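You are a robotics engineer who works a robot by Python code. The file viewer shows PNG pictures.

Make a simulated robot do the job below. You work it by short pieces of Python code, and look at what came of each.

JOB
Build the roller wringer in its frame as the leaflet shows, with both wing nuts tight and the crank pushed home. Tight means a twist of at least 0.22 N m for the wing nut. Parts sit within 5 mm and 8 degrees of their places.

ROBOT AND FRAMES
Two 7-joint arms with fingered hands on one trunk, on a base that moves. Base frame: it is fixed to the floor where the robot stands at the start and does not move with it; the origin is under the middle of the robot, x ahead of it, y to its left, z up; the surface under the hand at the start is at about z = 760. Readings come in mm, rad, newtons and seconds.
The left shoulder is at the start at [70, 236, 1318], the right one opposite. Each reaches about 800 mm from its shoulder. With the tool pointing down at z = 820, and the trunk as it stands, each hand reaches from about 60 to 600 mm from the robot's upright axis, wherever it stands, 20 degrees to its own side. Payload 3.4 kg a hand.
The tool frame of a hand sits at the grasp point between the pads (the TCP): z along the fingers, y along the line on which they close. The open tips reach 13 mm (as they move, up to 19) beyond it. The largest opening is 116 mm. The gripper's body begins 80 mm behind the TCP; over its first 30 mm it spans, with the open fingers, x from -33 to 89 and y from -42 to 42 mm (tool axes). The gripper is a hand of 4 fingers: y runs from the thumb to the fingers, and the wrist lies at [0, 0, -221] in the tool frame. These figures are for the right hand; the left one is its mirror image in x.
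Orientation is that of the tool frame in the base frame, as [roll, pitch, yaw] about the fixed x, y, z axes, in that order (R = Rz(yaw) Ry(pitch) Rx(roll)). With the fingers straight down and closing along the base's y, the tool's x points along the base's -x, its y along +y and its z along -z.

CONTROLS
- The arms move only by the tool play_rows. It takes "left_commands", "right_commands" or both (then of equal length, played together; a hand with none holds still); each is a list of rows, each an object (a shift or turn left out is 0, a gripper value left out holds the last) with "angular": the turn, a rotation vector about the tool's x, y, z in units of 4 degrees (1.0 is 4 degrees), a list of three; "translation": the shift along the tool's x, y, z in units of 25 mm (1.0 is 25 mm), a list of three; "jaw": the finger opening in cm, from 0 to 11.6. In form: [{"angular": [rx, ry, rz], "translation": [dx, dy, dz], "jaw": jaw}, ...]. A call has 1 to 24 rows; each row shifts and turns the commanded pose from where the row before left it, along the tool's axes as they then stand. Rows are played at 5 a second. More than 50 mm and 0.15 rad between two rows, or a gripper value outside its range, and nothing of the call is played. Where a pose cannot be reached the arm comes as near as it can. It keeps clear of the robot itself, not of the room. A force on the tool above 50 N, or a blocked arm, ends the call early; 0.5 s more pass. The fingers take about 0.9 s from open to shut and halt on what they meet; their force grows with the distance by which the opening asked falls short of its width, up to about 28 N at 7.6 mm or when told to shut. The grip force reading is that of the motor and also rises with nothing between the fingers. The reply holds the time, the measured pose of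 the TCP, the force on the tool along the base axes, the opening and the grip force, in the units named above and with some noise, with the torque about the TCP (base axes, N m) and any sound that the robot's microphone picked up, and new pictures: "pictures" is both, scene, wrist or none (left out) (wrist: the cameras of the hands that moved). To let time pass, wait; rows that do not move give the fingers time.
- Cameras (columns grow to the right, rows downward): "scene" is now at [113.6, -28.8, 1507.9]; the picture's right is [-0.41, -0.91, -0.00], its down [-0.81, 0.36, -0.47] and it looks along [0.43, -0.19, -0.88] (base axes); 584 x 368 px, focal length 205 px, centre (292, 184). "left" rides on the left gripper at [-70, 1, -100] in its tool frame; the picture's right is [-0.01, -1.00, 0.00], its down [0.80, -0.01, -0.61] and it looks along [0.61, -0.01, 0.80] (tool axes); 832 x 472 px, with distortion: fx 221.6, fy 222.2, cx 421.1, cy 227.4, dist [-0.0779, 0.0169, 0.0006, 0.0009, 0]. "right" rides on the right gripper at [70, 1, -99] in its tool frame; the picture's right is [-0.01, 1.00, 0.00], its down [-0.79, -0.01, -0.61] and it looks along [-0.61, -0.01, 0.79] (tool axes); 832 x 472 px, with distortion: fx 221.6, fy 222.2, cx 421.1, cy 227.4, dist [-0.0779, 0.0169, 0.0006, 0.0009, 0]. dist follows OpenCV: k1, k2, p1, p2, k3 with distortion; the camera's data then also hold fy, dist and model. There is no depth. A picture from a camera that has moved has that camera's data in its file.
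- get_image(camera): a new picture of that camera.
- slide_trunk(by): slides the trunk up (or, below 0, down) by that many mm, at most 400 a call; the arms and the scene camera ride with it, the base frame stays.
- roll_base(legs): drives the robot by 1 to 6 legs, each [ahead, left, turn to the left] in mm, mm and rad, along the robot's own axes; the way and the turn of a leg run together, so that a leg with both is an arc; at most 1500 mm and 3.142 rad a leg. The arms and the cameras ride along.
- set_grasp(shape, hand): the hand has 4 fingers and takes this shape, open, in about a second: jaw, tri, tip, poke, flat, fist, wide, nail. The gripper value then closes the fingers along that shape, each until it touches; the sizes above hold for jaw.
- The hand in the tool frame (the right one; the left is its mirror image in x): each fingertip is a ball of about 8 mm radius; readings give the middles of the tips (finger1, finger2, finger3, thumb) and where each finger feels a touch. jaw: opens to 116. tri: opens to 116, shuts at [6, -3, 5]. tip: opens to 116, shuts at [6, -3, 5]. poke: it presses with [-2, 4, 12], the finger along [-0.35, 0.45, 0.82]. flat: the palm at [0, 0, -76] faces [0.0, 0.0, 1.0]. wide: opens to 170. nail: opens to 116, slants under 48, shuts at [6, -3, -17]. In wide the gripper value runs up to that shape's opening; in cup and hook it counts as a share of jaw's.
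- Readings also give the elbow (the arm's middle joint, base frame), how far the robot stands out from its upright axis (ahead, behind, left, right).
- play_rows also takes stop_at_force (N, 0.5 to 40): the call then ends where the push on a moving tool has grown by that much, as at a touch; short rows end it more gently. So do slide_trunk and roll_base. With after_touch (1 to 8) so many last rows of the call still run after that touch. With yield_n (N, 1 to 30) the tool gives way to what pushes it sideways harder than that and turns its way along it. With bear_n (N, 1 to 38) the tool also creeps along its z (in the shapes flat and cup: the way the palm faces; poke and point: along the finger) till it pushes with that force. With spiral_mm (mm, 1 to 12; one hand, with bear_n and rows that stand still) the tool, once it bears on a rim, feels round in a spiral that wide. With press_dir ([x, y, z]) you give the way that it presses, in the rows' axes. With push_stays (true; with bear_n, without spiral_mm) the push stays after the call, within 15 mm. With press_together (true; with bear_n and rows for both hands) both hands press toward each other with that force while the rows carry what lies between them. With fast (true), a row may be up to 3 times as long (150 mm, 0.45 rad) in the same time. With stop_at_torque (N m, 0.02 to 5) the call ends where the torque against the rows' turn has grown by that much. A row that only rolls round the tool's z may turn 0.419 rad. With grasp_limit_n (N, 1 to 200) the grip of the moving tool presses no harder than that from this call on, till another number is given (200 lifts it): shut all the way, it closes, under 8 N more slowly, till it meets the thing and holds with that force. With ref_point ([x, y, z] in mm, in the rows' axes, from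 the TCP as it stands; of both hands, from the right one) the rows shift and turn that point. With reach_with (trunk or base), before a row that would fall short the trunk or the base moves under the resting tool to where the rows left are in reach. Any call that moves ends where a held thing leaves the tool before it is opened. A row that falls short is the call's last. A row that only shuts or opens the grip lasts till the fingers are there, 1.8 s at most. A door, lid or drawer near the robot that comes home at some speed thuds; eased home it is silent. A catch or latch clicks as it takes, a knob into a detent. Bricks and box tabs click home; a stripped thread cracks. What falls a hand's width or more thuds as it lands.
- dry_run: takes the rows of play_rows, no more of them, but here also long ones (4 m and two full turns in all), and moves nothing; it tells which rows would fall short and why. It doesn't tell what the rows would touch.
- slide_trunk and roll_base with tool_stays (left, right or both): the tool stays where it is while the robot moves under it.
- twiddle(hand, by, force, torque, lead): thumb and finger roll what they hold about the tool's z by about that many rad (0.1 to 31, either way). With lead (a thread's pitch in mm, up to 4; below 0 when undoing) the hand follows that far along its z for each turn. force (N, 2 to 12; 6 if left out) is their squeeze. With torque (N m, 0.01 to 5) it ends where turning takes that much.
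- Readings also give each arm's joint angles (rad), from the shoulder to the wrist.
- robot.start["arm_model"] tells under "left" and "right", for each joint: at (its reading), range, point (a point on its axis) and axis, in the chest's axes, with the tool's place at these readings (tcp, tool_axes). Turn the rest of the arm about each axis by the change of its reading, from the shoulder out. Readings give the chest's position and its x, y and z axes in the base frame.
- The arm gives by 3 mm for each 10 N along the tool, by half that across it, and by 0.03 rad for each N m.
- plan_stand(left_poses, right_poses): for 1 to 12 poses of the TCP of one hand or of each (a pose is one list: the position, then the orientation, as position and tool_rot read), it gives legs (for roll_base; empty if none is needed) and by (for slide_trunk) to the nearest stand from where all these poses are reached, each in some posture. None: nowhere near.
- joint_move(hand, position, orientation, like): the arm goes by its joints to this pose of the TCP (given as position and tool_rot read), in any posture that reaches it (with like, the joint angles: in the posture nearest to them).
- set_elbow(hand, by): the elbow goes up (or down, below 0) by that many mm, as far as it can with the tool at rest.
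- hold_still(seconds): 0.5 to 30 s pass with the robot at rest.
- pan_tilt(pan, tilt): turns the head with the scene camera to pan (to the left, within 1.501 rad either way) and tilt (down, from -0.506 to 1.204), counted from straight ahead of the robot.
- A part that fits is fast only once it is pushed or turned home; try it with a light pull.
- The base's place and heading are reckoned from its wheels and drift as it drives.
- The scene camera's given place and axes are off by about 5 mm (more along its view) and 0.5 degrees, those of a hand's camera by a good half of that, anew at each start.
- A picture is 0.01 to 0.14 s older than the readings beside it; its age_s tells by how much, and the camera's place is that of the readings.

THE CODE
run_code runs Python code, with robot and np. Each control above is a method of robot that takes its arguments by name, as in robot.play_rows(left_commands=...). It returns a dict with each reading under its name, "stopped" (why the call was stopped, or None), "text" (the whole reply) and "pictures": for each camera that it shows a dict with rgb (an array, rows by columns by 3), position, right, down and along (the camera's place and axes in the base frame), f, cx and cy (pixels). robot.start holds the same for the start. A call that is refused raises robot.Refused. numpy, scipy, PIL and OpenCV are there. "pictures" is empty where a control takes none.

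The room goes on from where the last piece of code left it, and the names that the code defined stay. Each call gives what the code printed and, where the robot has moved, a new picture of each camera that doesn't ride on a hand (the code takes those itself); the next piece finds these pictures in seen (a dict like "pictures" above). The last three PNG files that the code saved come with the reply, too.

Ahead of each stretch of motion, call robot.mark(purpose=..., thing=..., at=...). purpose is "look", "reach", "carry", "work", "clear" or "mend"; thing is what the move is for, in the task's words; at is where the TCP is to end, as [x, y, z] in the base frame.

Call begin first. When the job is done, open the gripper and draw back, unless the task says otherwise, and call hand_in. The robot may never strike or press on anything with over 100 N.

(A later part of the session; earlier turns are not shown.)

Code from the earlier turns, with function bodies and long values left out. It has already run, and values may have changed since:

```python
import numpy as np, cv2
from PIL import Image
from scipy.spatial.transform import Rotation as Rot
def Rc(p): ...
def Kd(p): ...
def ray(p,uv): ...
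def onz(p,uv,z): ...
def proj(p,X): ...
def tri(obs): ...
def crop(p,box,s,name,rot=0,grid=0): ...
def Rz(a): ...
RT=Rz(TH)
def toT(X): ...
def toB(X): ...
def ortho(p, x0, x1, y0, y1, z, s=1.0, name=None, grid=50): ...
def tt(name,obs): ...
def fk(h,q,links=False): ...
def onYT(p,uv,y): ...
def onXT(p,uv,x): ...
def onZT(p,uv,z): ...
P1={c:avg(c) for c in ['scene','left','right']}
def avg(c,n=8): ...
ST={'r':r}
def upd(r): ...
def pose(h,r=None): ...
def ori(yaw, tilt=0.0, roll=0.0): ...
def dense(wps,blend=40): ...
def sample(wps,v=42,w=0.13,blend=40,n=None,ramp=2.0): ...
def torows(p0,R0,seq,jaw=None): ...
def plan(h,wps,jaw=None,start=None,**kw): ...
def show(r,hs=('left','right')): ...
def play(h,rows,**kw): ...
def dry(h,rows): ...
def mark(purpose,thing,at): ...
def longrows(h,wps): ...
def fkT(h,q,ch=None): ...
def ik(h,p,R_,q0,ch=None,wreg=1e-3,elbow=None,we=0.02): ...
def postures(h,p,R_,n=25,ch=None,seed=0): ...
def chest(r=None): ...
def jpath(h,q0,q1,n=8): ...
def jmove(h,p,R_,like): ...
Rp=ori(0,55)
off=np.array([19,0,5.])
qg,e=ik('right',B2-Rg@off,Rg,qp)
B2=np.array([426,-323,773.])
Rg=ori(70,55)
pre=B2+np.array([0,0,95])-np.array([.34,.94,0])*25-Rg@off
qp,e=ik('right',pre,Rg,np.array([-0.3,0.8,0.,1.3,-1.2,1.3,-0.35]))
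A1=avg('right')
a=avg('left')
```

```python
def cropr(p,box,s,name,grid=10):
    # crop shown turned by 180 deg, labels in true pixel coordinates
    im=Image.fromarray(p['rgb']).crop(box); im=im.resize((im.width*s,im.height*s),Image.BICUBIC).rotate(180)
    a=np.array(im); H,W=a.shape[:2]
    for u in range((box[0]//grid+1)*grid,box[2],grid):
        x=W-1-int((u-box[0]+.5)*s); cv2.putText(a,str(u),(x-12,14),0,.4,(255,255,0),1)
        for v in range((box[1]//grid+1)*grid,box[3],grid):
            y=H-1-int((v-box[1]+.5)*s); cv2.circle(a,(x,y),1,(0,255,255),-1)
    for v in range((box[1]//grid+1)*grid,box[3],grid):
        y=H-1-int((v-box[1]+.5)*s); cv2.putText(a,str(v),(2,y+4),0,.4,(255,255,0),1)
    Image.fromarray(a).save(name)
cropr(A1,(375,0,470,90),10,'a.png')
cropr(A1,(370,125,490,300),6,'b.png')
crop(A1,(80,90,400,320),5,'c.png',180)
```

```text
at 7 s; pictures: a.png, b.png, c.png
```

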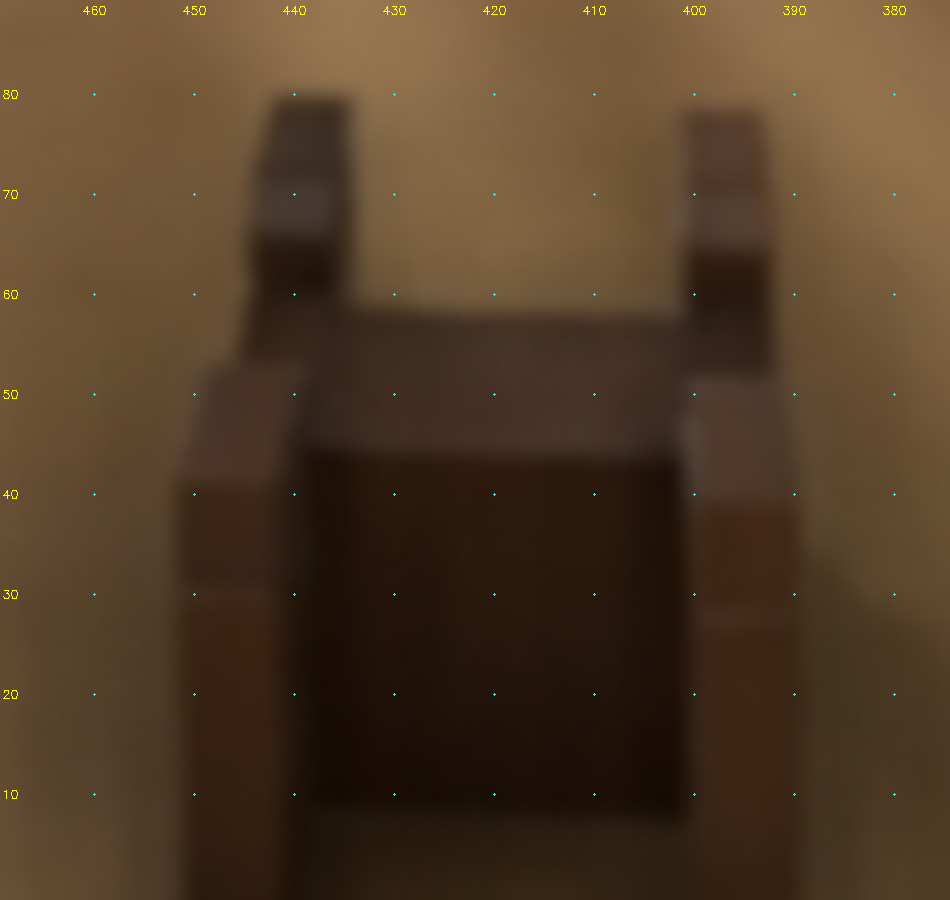

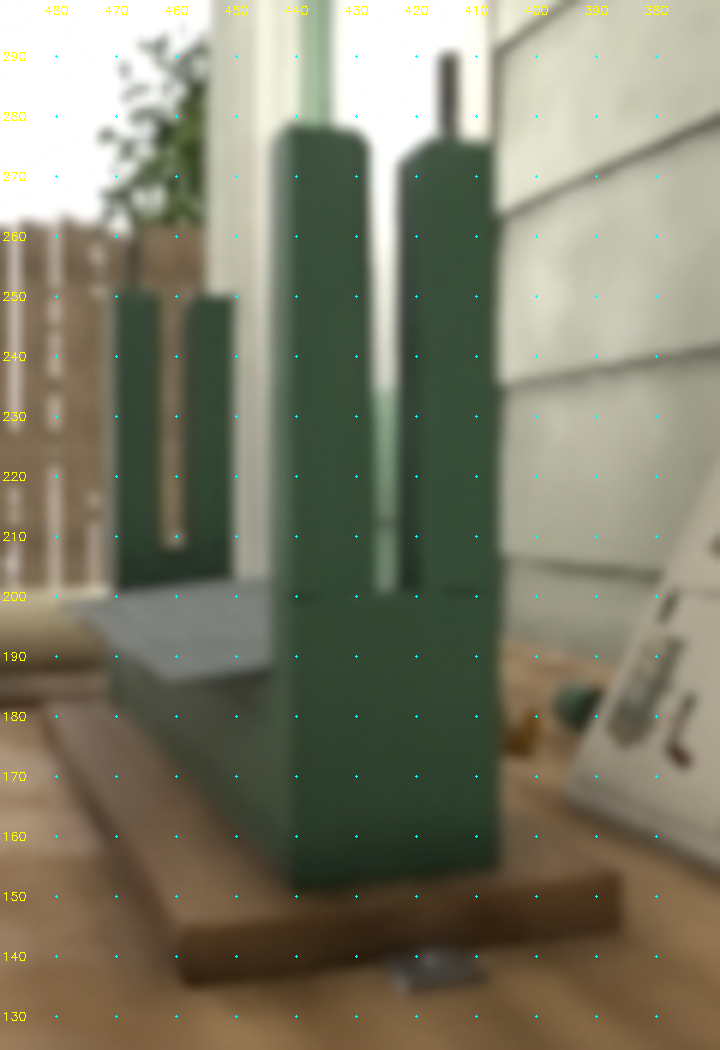

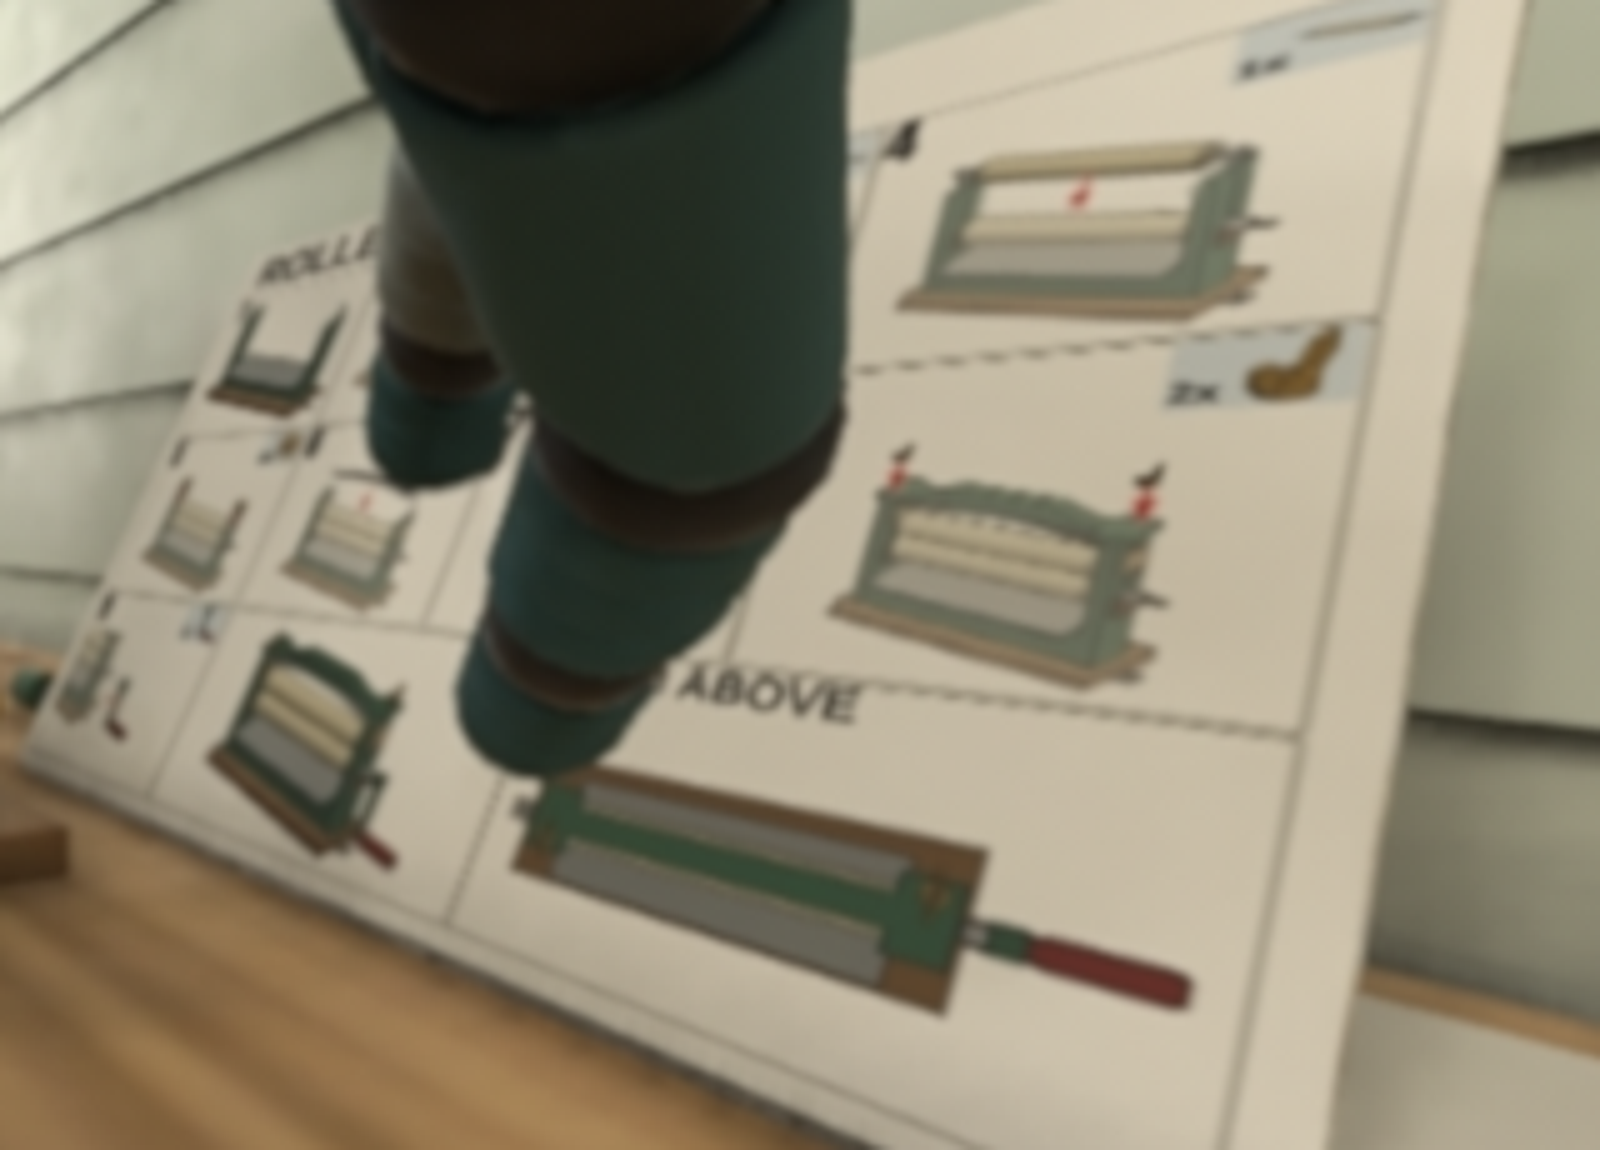

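```python
print(toT(A1['position']))
for z in (760,757):
    a,b=onZT(A1,(438,8.5),z),onZT(A1,(400.5,7.3),z); print(a.round(1),b.round(1),np.linalg.norm(a-b),np.degrees(np.arctan2(*(b-a)[1::-1])))
a,b=onZT(A1,(438,8.5),760),onZT(A1,(400.5,7.3),760)
n=np.cross([0,0,1],(b-a)/np.linalg.norm(b-a))
def onplane(p,uv,x0,n):
    v=toT(ray(p,uv)); o=toT(p['position']); return o+v*((x0-o)@n)/(v@n)
c,d=onplane(A1,(439,44.5),a,n),onplane(A1,(400.5,43.5),a,n); print(c.round(1),d.round(1))
zt=(c[2]+d[2])/2
e,f=onZT(A1,(435,58.8),zt),onZT(A1,(401,57.5),zt); print(e.round(1),f.round(1),(e-c)@n,(f-d)@n, 'centre',((c+d+e+f)/4).round(1))
ctr=(c+d+e+f)/4; u=(b-a)/np.linalg.norm(b-a)
for uv in [(434.3,80),(435,66),(439,53),(440.5,41.5),(441,30),(401,78.5),(400.8,64.5),(400.5,51.5),(400,38.5),(400,28)]:
    x0=ctr+u*(12.6 if uv[0]<420 else -12.6)
    X=onplane(A1,uv,x0,u); print(uv,((X-ctr)@n).round(1),X[2].round(1))
print('upright')
for uv in [(441,152),(406.5,155),(441,200),(406,201.5),(427.3,200.5),(419.3,200.7),(427.7,270),(419.3,270),(441,279),(406.5,275),(429,277)]:
    print(uv,onYT(A1,uv,-101).round(1))
print(onYT(A1,(414.8,290.5),-89),onYT(A1,(414.8,277),-89))
for uv in [(470,215),(462.7,215),(458.5,215),(450.5,215),(470,251),(460.5,208),(467,260)]:
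    print(uv,onYT(A1,uv,226).round(1))
```

```text
[ 377.92438973 -454.07929445  887.4       ]
[ 413.3 -327.4  760. ] [ 434.2 -336.3  760. ] 22.73411005073663 -23.046643728077598
[ 414.1 -324.4  757. ] [ 435.6 -333.5  757. ] 23.269450161821393 -23.046643728077786
[ 413.  -327.3  783. ] [ 434.2 -336.3  783. ]
[ 418.8 -316.2  783. ] [ 439.1 -325.4  783. ] 12.453369043159556 11.933170058871765 centre [ 426.3 -326.3  783. ]
(434.3, 80) 28.2 783.7
(435, 66) 22.7 776.6
(439, 53) -0.2 783.9
(440.5, 41.5) -7.5 782.2
(441, 30) -10.2 777.3
(401, 78.5) 33.8 779.5
(400.8, 64.5) 30.4 770.6
(400.5, 51.5) 25.2 764.1
(400, 38.5) 17.2 760.7
(400, 28) 17.1 752.9
upright
(441, 152) [ 473.9 -101.   779.4]
(406.5, 155) [ 535.7 -101.   777.8]
(441, 200) [ 474.4 -101.   857.9]
(406, 201.5) [ 537.3 -101.   858.3]
(427.3, 200.5) [ 498.2 -101.   857.9]
(419.3, 200.7) [ 512.5 -101.   857.7]
(427.7, 270) [ 498.2 -101.   975.3]
(419.3, 270) [ 513.5 -101.   976.5]
(441, 279) [ 474.8 -101.   988.8]
(406.5, 275) [ 537.9 -101.   987.3]
(429, 277) [ 496.  -101.   987.2]
[ 527.22518496  -89.         1017.83712198] [526.95546725 -89.         992.95389799]
(470, 215) [473.1 226.  878.8]
(462.7, 215) [495.3 226.  878.5]
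(458.5, 215) [508.3 226.  878.4]
(450.5, 215) [533.4 226.  878.1]
(470, 251) [472.8 226.  988.2]
(460.5, 208) [502. 226. 857.]
(467, 260) [ 481.8  226.  1016.4]
at 7 s; pictures: none, as the robot has not moved
```

```python
B2=np.array([426.3,-326.3,774.]); Rg=ori(68,55)
p=B2+np.array([0,0,42])-np.array([.375,.927,0])*8-Rg@off
r=play('right',plan('right',[(p,Rg)],jaw=[9,7,5.4,5.4],n=4))
A2=avg('right'); cropr(A2,(200,0,632,360),3,'a.png',20)
a=avg('left'); crop(a,(560,80,780,240),6,'b.png')
```

```text
t 8.4 stopped: None
right pos [ 426.2 -327.1  834.6] z [ 0.3    0.761 -0.575] y [-0.93   0.368  0.001] F [0.3 1.1 0. ] M [-0.01  0.03 -0.03] open 55.3 grip 5.6
  tips [[19.2, 36.0, 5.0], [-19.5, 35.5, 5.1], [-19.0, -36.5, 5.0], [18.2, -35.2, 4.2]] q [-0.248, 0.817, 0.01, 1.115, -1.155, 1.285, -0.454] elbow [ 131. -375. 1130.]
  | right joints allow a turn about the tool's z of: [3.665, -2.443]
  | trunk travel left (down, up): [-825.0, 115.0]
at 8 s; pictures: scene, a.png, b.png
```

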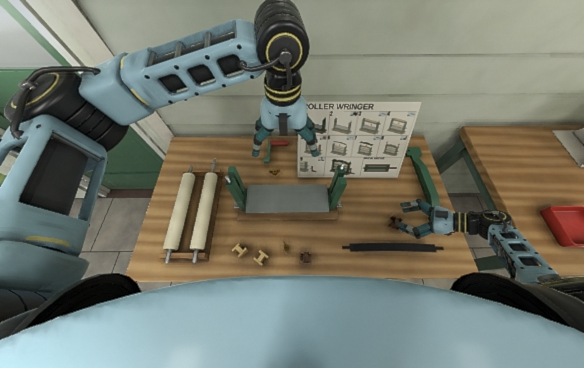

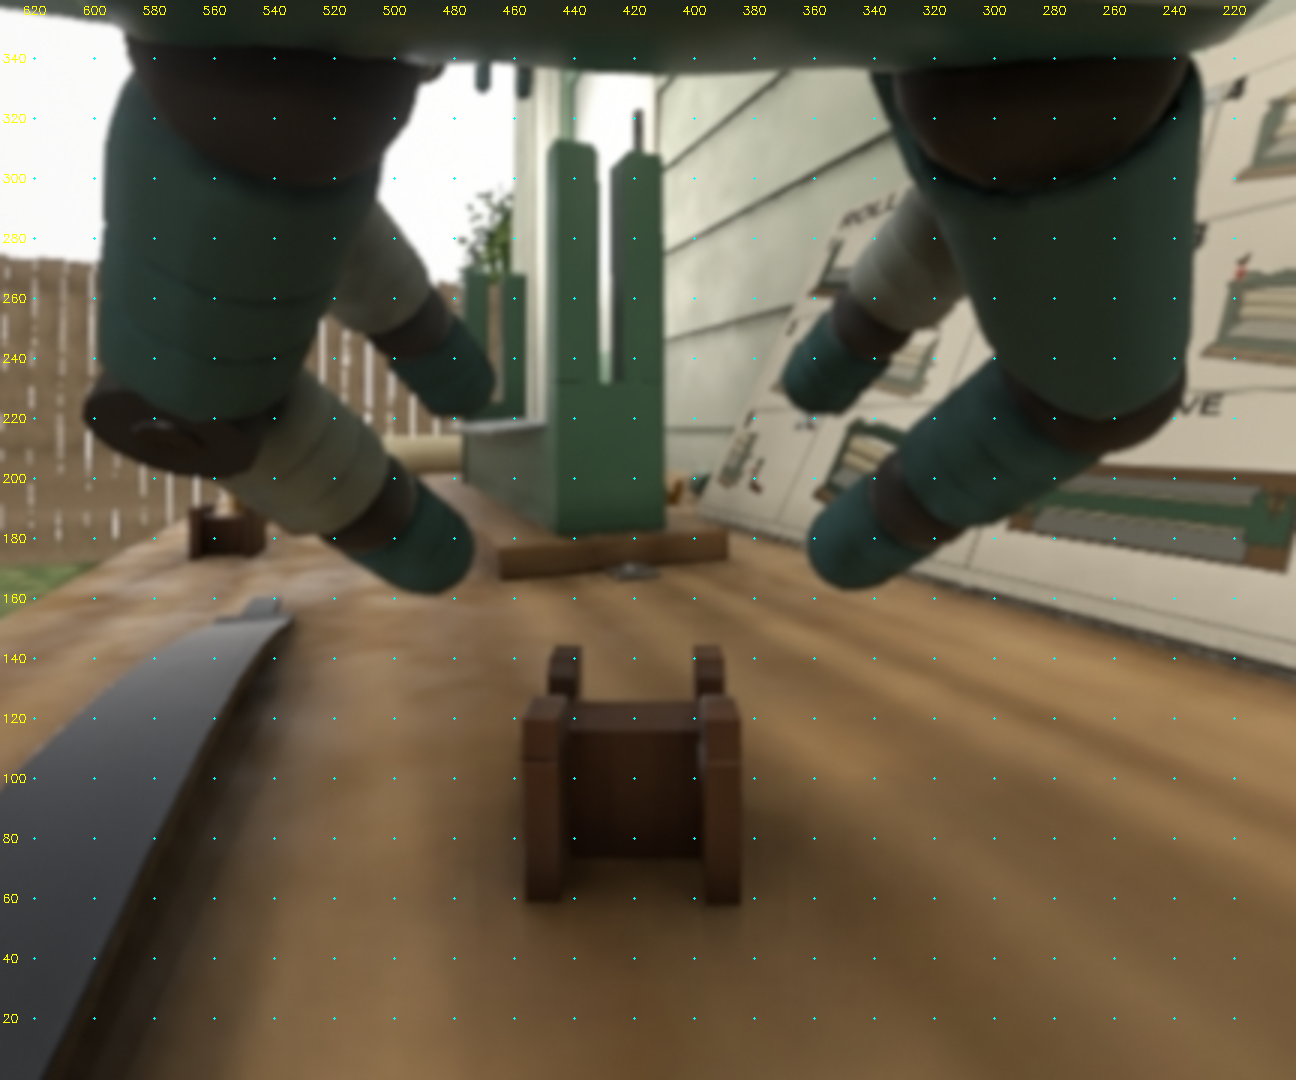

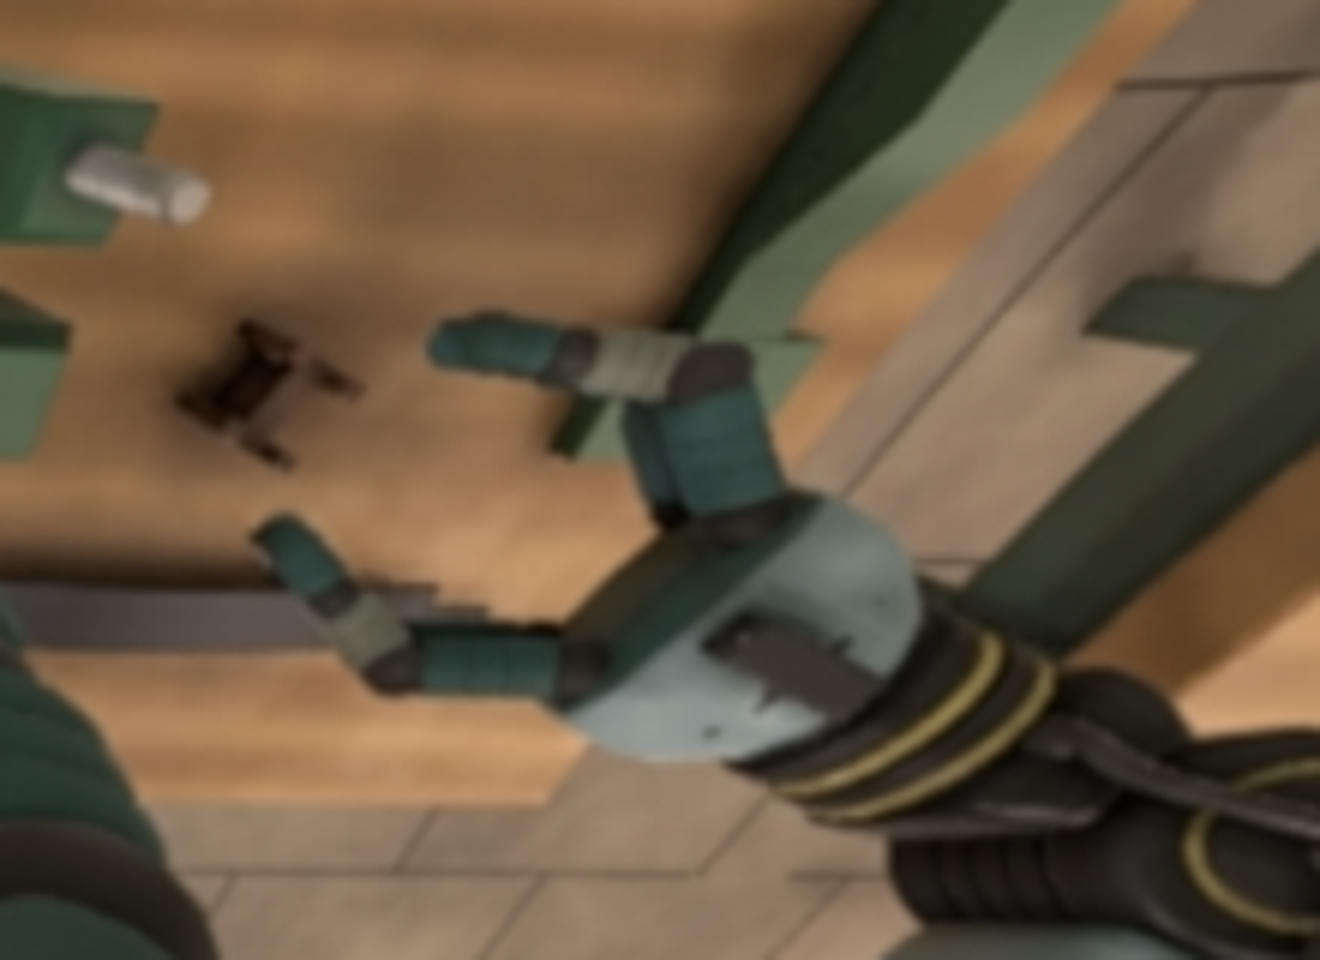

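```python
def tipsB(h,r=None):
    r=r or ST['r']; p,R_=pose(h,r); return np.array([p+R_@np.array(t) for t in r[h+'_fingertips']])
def projT(p,X): return proj(p,toB(np.atleast_2d(X)))
def overlay(p,box,s,name,pts=(),segs=(),balls=(),rot=False):
    im=Image.fromarray(p['rgb']).crop(box); a=np.array(im.resize((im.width*s,im.height*s),Image.BICUBIC))
    f=lambda uv:(int(round(((uv[0]-box[0]+.5)*s-.5)*16)),int(round(((uv[1]-box[1]+.5)*s-.5)*16)))
    for X in pts: cv2.circle(a,f(projT(p,X)[0]),40,(255,0,0),-1,cv2.LINE_AA,4)
    for X,Y in segs:
        uv=projT(p,np.linspace(X,Y,8))
        for i in range(7): cv2.line(a,f(uv[i]),f(uv[i+1]),(0,255,255),1,cv2.LINE_AA,4)
    for X,rad in balls:
        v=X-toT(p['position']); v/=np.linalg.norm(v); e1=np.cross(v,[0.1,0.2,1]); e1/=np.linalg.norm(e1); e2=np.cross(v,e1)
        uv=projT(p,[X+rad*(np.cos(t)*e1+np.sin(t)*e2) for t in np.linspace(0,2*np.pi,25)])
        for i in range(24): cv2.line(a,f(uv[i]),f(uv[i+1]),(255,255,0),1,cv2.LINE_AA,4)
    im=Image.fromarray(a)
    if rot: im=im.rotate(180)
    im.save(name)
overlay(A2,(320,40,520,270),5,'a.png',balls=[(t,8) for t in tipsB('right')],rot=True)
tt('web bottom L',[(A1,(438,8.5)),(A2,(441,73.5))]);tt('web bottom R',[(A1,(400.5,7.3)),(A2,(397.5,73.3))])
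tt('web top mid',[(A1,(420,44)),(A2,(420,116))])
for uv in [(456.5,59),(444,59),(397,58),(384.5,58)]: print(onZT(A2,uv,760).round(1))
a,b=onZT(A2,(456.5,59),760),onZT(A2,(384.5,58),760); print(np.linalg.norm(a-b),np.degrees(np.arctan2(*(b-a)[1::-1])))
n=np.cross([0,0,1],(b-a)/np.linalg.norm(b-a)); w=onZT(A2,(419.5,73.4),760); print(w,(w-a)@n, w+6*n)
print(onplane(A2,(450,106),a,n),onplane(A2,(450,119),a,n))
cropr(A2,(375,50,470,150),10,'b.png')
```

```text
web bottom L [ 413.3 -326.9  759.6] [array([0.3, 0. ]), array([-0.3,  0. ])]
web bottom R [ 434.5 -335.4  759.1] [array([0.2, 0.1]), array([-0.3, -0.1])]
web top mid [ 423.9 -330.5  782. ] [array([0.2, 0. ]), array([-0.2, -0. ])]
[ 402.9 -335.2  760. ]
[ 408.4 -337.4  760. ]
[ 428.7 -346.7  760. ]
[ 434.  -349.1  760. ]
34.07135466431557 -23.967140493982576
[ 423.28674316 -331.87883426  760.        ] 11.329945135062623 [ 425.72401908 -326.39616281  760.        ]
[ 406.06787533 -336.62333505  783.01480592] [ 406.14394956 -336.65715322  789.21994325]
at 8 s; pictures: a.png, b.png
```

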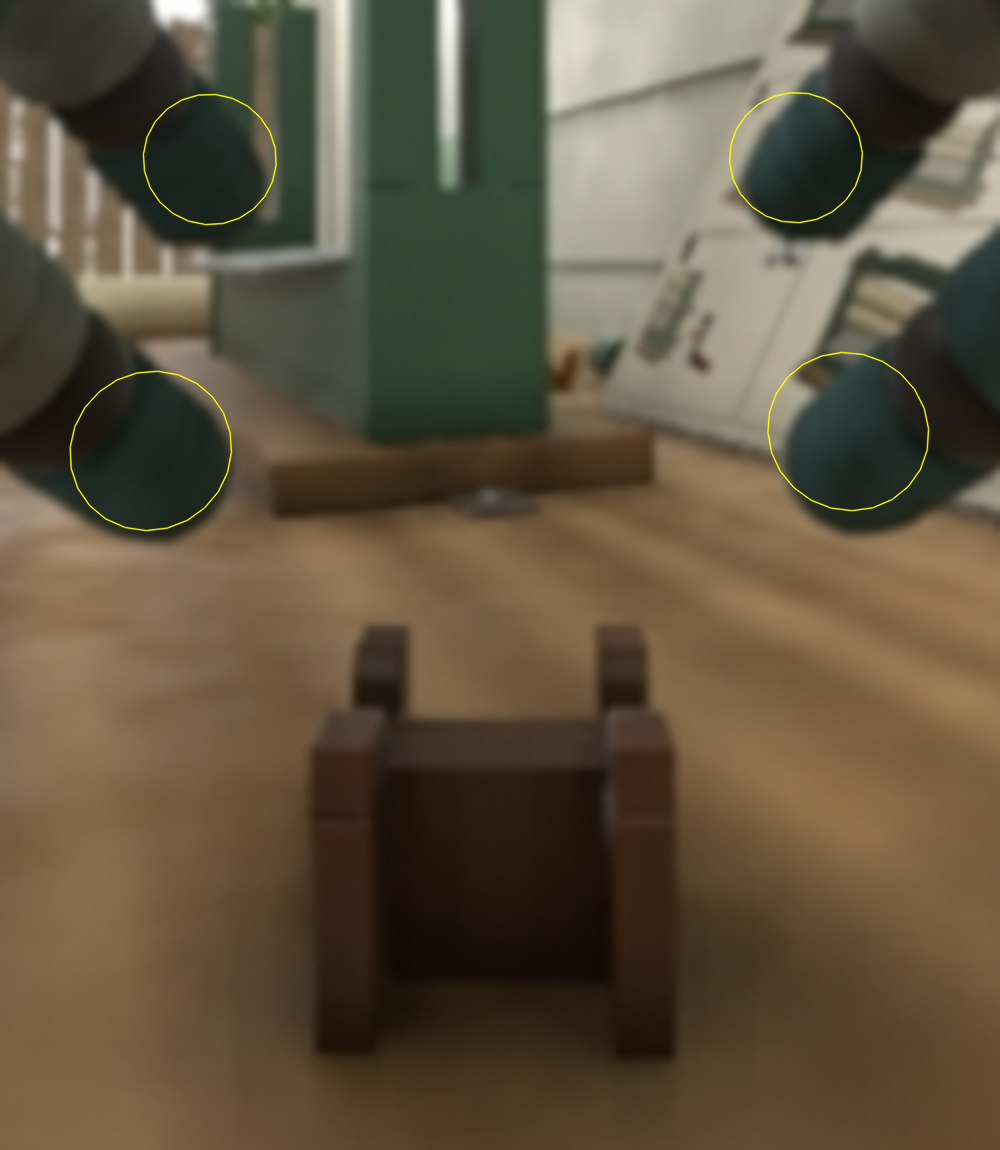

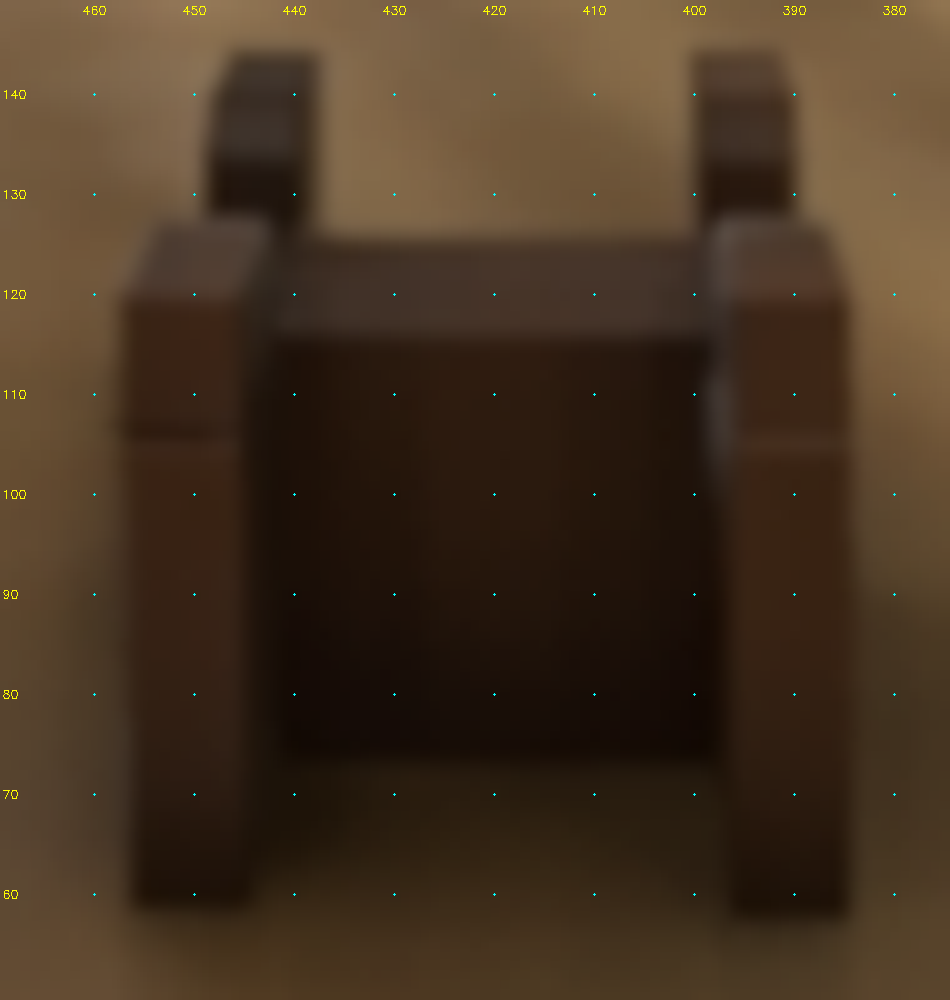

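```python
p,R_=pose('right')
for uv in [(565,215),(603,220),(550,201),(268,215),(236,225)]:
    X=onplane(A2,uv,p+R_[:,0]*19,R_[:,0]); loc=R_.T@(X-p); print(uv,loc.round(1),'at grasp',(B2-Rg@off+Rg@loc).round())
for uv in [(534,152),(560,120),(580,85),(600,45),(615,5)]:
    print(uv,onXT(A2,uv,349).round(),onXT(A2,uv,346).round())
for uv in [(524,118),(535,70),(545,35),(553,2)]:
    print(uv,onXT(A1,uv,349).round())
ortho(P1['right'],300,380,-500,-100,775,4,'a.png',grid=10)
```

```text
(565, 215) [ 19.   59.3 -26.9] at grasp [ 362. -328.  792.]
(603, 220) [ 19.   73.4 -30.5] at grasp [ 347. -326.  794.]
(550, 201) [ 19.   58.2 -16. ] at grasp [ 366. -320.  786.]
(268, 215) [ 19.  -62.6 -25.1] at grasp [ 475. -373.  791.]
(236, 225) [ 19.  -72.4 -31.8] at grasp [ 482. -381.  795.]
(534, 152) [ 349. -114.  749.] [346. -83. 741.]
(560, 120) [ 349. -277.  773.] [ 346. -261.  767.]
(580, 85) [ 349. -321.  775.] [ 346. -309.  770.]
(600, 45) [ 349. -345.  775.] [ 346. -336.  769.]
(615, 5) [ 349. -356.  771.] [ 346. -348.  765.]
(524, 118) [ 349. -118.  749.]
(535, 70) [ 349. -236.  755.]
(545, 35) [ 349. -288.  763.]
(553, 2) [ 349. -314.  764.]
at 8 s; pictures: a.png
```

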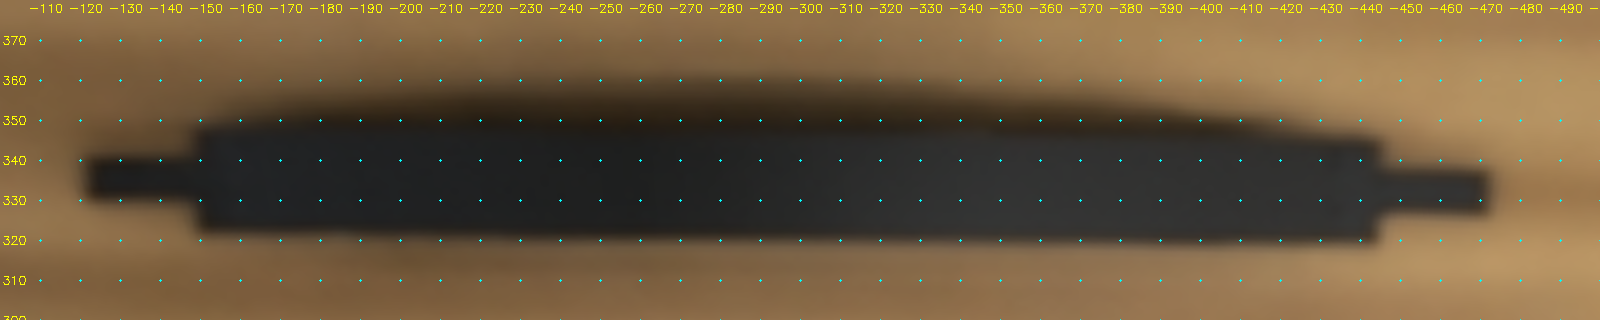

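```python
B2=np.array([425.9,-326.2,774.]); Rg=ori(67,55)
fw=np.array([np.cos(np.radians(67)),np.sin(np.radians(67)),0])
p=B2-1.5*fw-Rg@off
r=play('right',plan('right',[(p,Rg)],jaw=[4.8]*5,n=5))
A3=avg('right'); overlay(A3,(320,90,520,280),5,'a.png',balls=[(t,8) for t in tipsB('right')],rot=True)
print(tipsB('right').round(1))
```

```text
t 10.0 stopped: None
right pos [ 427.9 -320.2  792.4] z [ 0.323  0.756 -0.569] y [-0.921  0.391 -0.003] F [-0.3 -0.3  0.3] M [ 0.02  0.01 -0.01] open 48.0 grip 0.0
  tips [[19.1, 31.3, 4.7], [-19.5, 31.2, 4.6], [-19.0, -31.9, 3.9], [19.0, -32.0, 3.9]] q [-0.11, 0.726, -0.065, 0.894, -1.187, 1.285, -0.574] elbow [ 152. -356. 1110.]
  | right joints allow a turn about the tool's z of: [3.665, -2.443]
  | trunk travel left (down, up): [-825.0, 115.0]
[[ 396.5 -314.5  773.9]
 [ 405.  -294.3  805.7]
 [ 462.8 -319.7  805.9]
 [ 454.5 -339.7  774.7]]
at 10 s; pictures: scene, a.png
```

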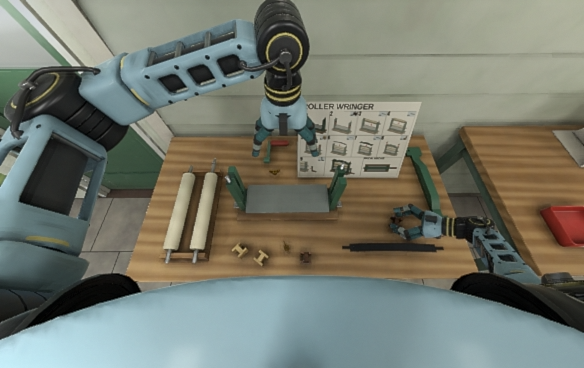

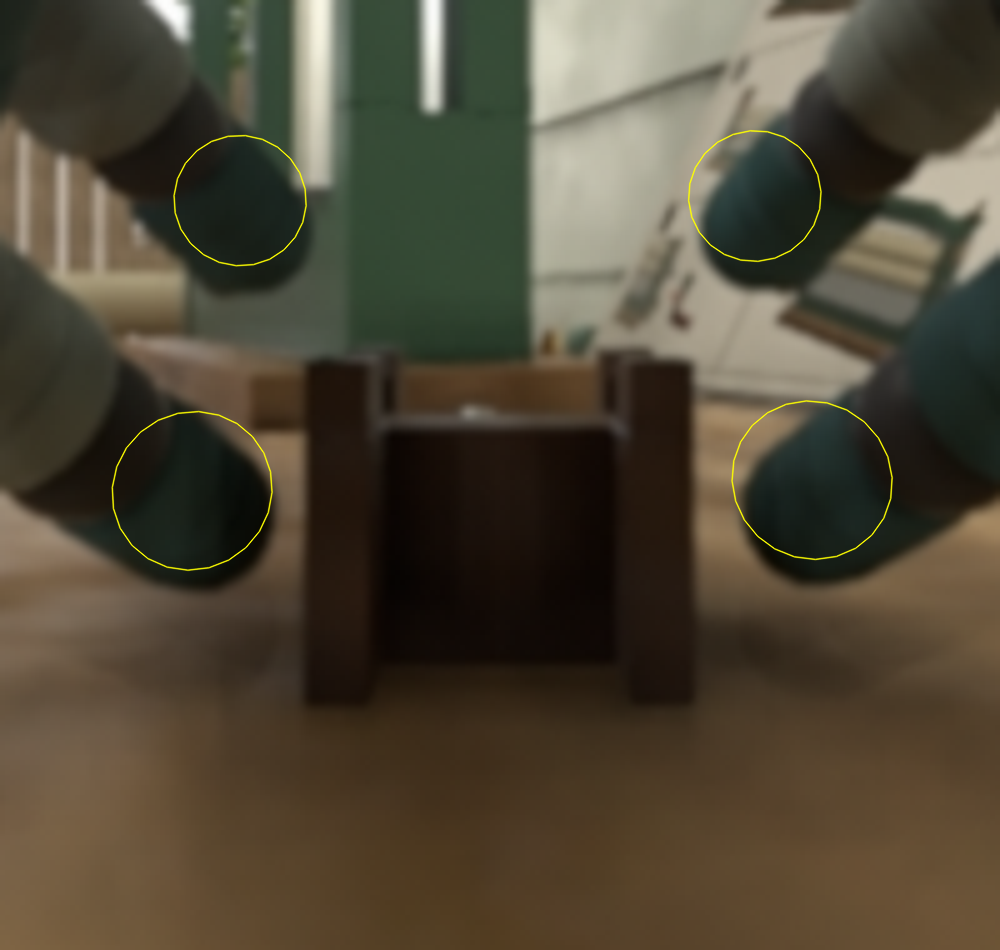

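```python
r=play('right',[{'jaw':2.9}])
A4=avg('right'); overlay(A4,(320,90,520,280),5,'a.png',balls=[(t,8) for t in tipsB('right')],rot=True)
print(tipsB('right').round(1))
```

```text
t 11.5 stopped: None
right pos [ 428.  -320.2  792.3] z [ 0.322  0.755 -0.571] y [-0.921  0.391 -0.003] F [-0.5 -0.1 -0.3] M [0.   0.   0.01] open 26.9 grip 3.2
  tips [[18.7, 23.4, 5.4], [-18.8, 9.6, -0.2], [-18.8, -9.3, 0.3], [19.0, -22.5, 3.8]] q [-0.11, 0.726, -0.065, 0.895, -1.187, 1.285, -0.574] elbow [ 152. -356. 1110.]
  | left_mean force: [-0.08, 0.05, 0.05]
  | right_mean force: [-0.19, -0.04, -0.02]
  | right_touch: [[18.6, 19.2, 4.4], -, -, [19.3, -16.8, 4.3]]
  | right joints allow a turn about the tool's z of: [3.665, -2.443]
  | trunk travel left (down, up): [-825.0, 115.0]
[[ 404.1 -316.8  773.8]
 [ 423.3 -306.7  807.8]
 [ 440.8 -313.7  807.6]
 [ 445.8 -336.1  774.6]]
at 11 s; pictures: scene, a.png
```

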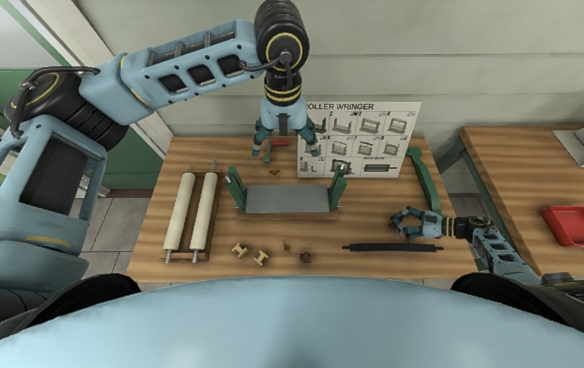

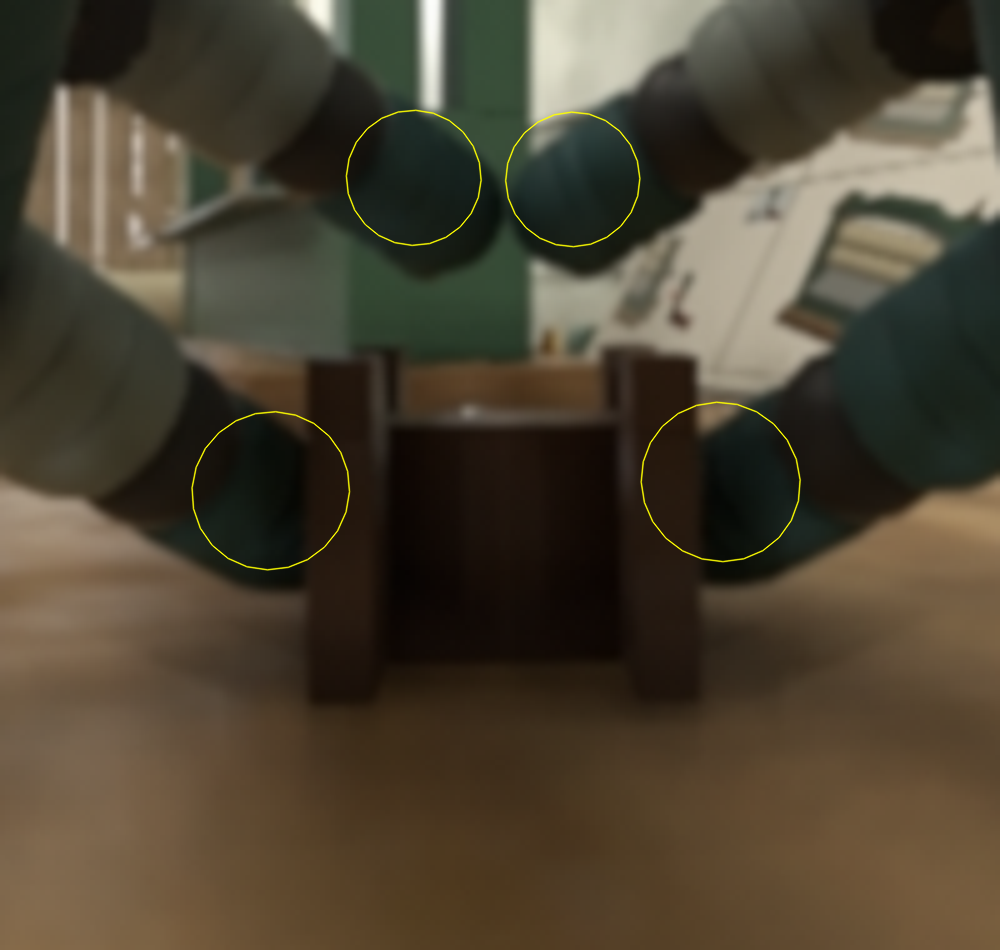

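```python
mark('mend','dark bearing block',pose('right')[0])
r=play('right',[{'jaw':3.25},{},{}])
A4=avg('right'); overlay(A4,(320,90,520,280),5,'a.png',balls=[(t,8) for t in tipsB('right')],rot=True)
```

```text
t 13.1 stopped: None
right pos [ 428.  -320.2  792.4] z [ 0.322  0.755 -0.571] y [-0.921  0.391 -0.003] F [ 0.7 -0.3 -0.9] M [-0.03 -0.    0.02] open 31.7 grip 0.0
  tips [[19.5, 25.5, 4.1], [-19.4, 22.8, 3.7], [-18.8, -22.4, 4.1], [19.3, -25.2, 4.8]] q [-0.11, 0.726, -0.065, 0.895, -1.187, 1.285, -0.574] elbow [ 152. -356. 1110.]
  | left_mean force: [-0.1, 0.22, -0.12]
  | right_mean force: [-0.09, 0.08, 0.15]
  | right_touch: [[19.2, 17.9, 5.3], -, -, [18.6, -18.7, 5.2]]
  | right joints allow a turn about the tool's z of: [3.665, -2.443]
  | trunk travel left (down, up): [-825.0, 115.0]
at 13 s; pictures: scene, a.png
```

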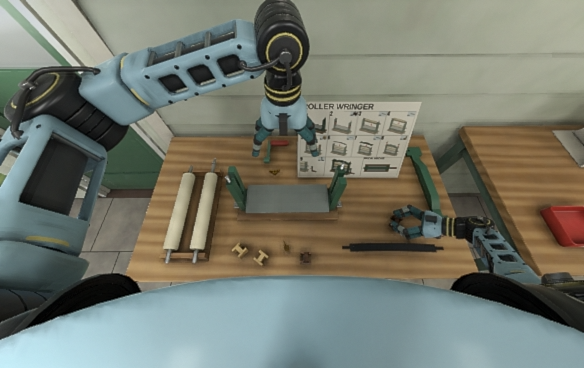

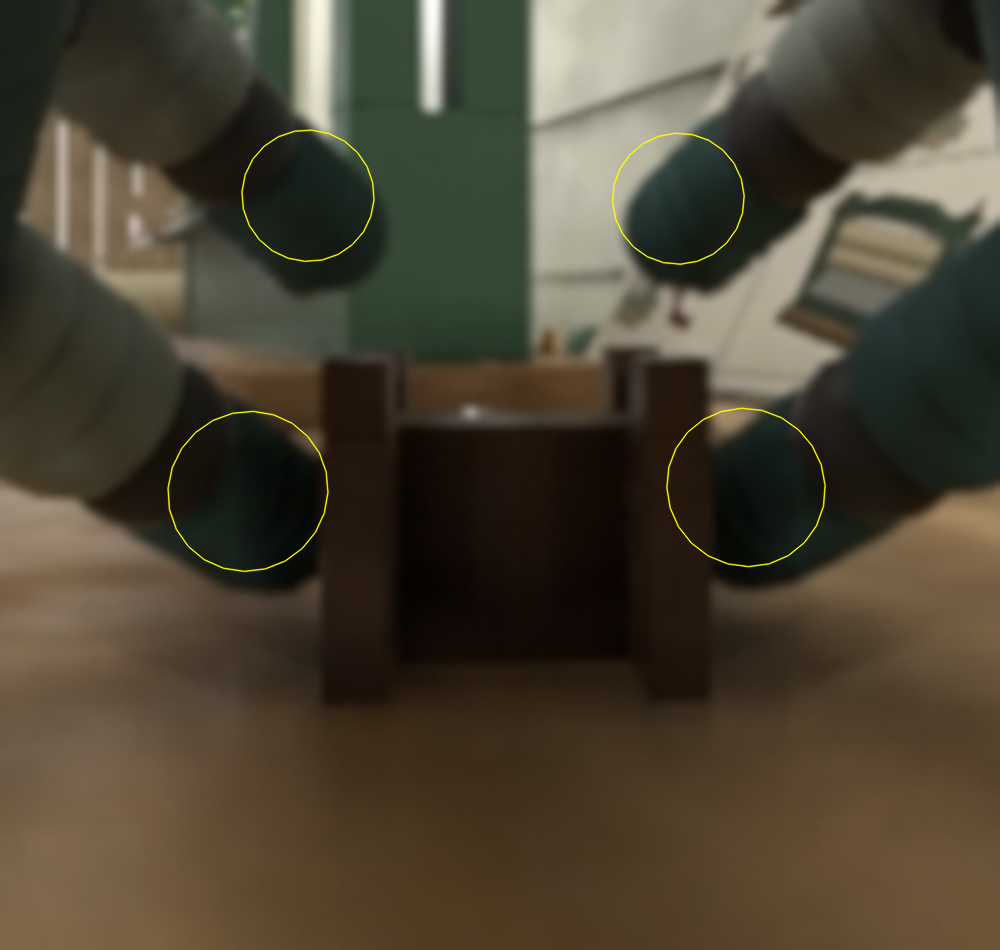

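```python
r=play('right',[{'jaw':3.18},{}])
A4=avg('right'); overlay(A4,(320,90,520,280),5,'a.png',balls=[(t,8) for t in tipsB('right')],rot=True)
```

```text
t 13.7 stopped: None
right pos [ 428.1 -320.3  792.3] z [ 0.322  0.755 -0.571] y [-0.921  0.391 -0.003] F [-0.3  0.5  0.4] M [-0.    0.01 -0.01] open 32.7 grip 0.0
  tips [[19.1, 24.1, 4.8], [-19.4, 22.8, 3.7], [-18.8, -22.4, 4.1], [19.1, -23.9, 4.9]] q [-0.11, 0.726, -0.065, 0.895, -1.187, 1.285, -0.574] elbow [ 152. -356. 1110.]
  | left_mean force: [0.14, -0.23, 0.24]
  | right_mean force: [-0.03, -0.05, 0.12]
  | right_touch: [[19.6, 18.1, 4.7], -, -, [19.3, -17.9, 4.7]]
  | right joints allow a turn about the tool's z of: [3.665, -2.443]
  | trunk travel left (down, up): [-825.0, 115.0]
at 14 s; pictures: scene, a.png
```

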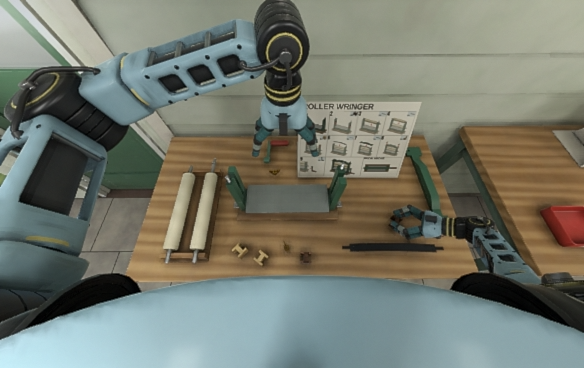

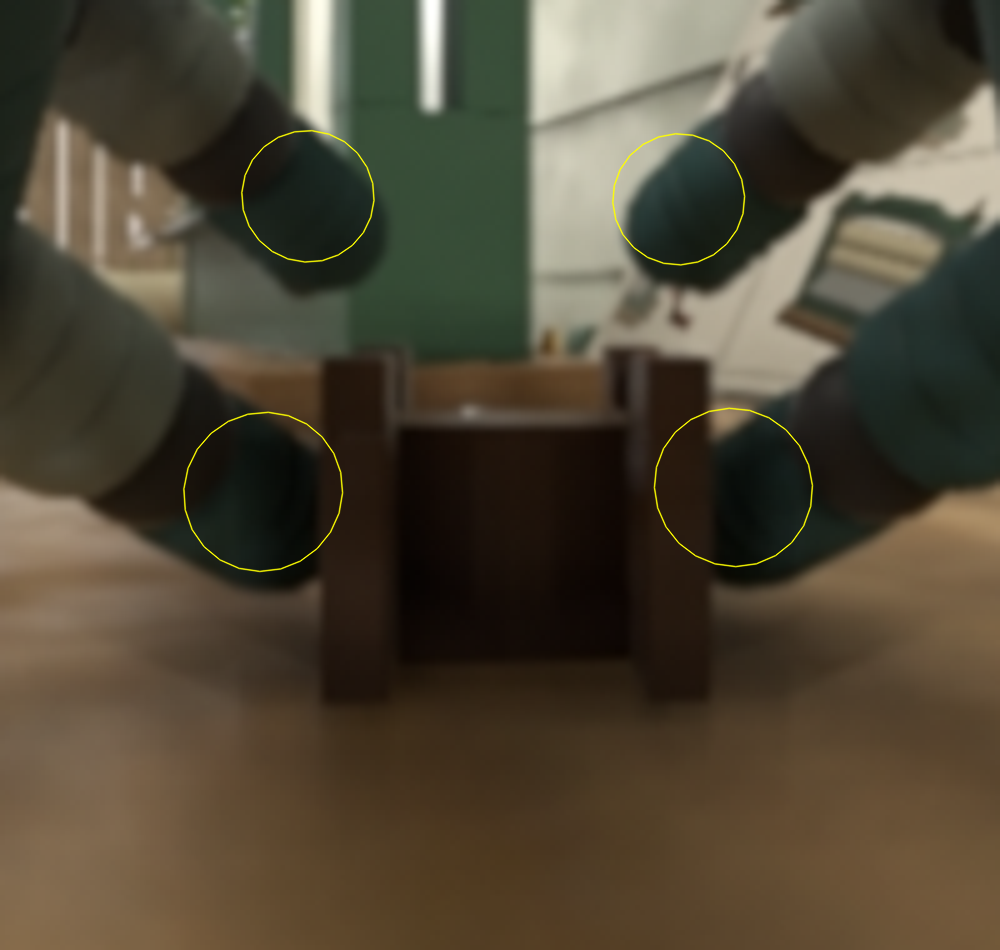

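```python
mark('carry','dark bearing block',np.array([505,-89,872.])-Rp@off)
p,R_=pose('right')
r=play('right',plan('right',[(p+[0,0,20],Rg)],n=3))
A5=avg('right'); overlay(A5,(320,90,520,280),5,'a.png',balls=[(t,8) for t in tipsB('right')],rot=True)
```

```text
t 15.1 stopped: None
right pos [ 427.  -320.4  812.1] z [ 0.32   0.755 -0.573] y [-0.92   0.391  0.   ] F [0.  0.9 0.2] M [0.01 0.03 0.01] open 31.6 grip 0.0
  tips [[19.1, 24.1, 4.8], [-19.4, 22.8, 3.7], [-18.8, -22.4, 4.1], [19.1, -23.9, 4.9]] q [-0.199, 0.771, -0.03, 1.035, -1.164, 1.258, -0.497] elbow [ 140. -369. 1123.]
  | right_touch: [[19.2, 18.4, 4.2], -, -, [19.0, -16.8, 4.8]]
  | right joints allow a turn about the tool's z of: [3.665, -2.443]
  | trunk travel left (down, up): [-825.0, 115.0]
at 15 s; pictures: scene, a.png
```

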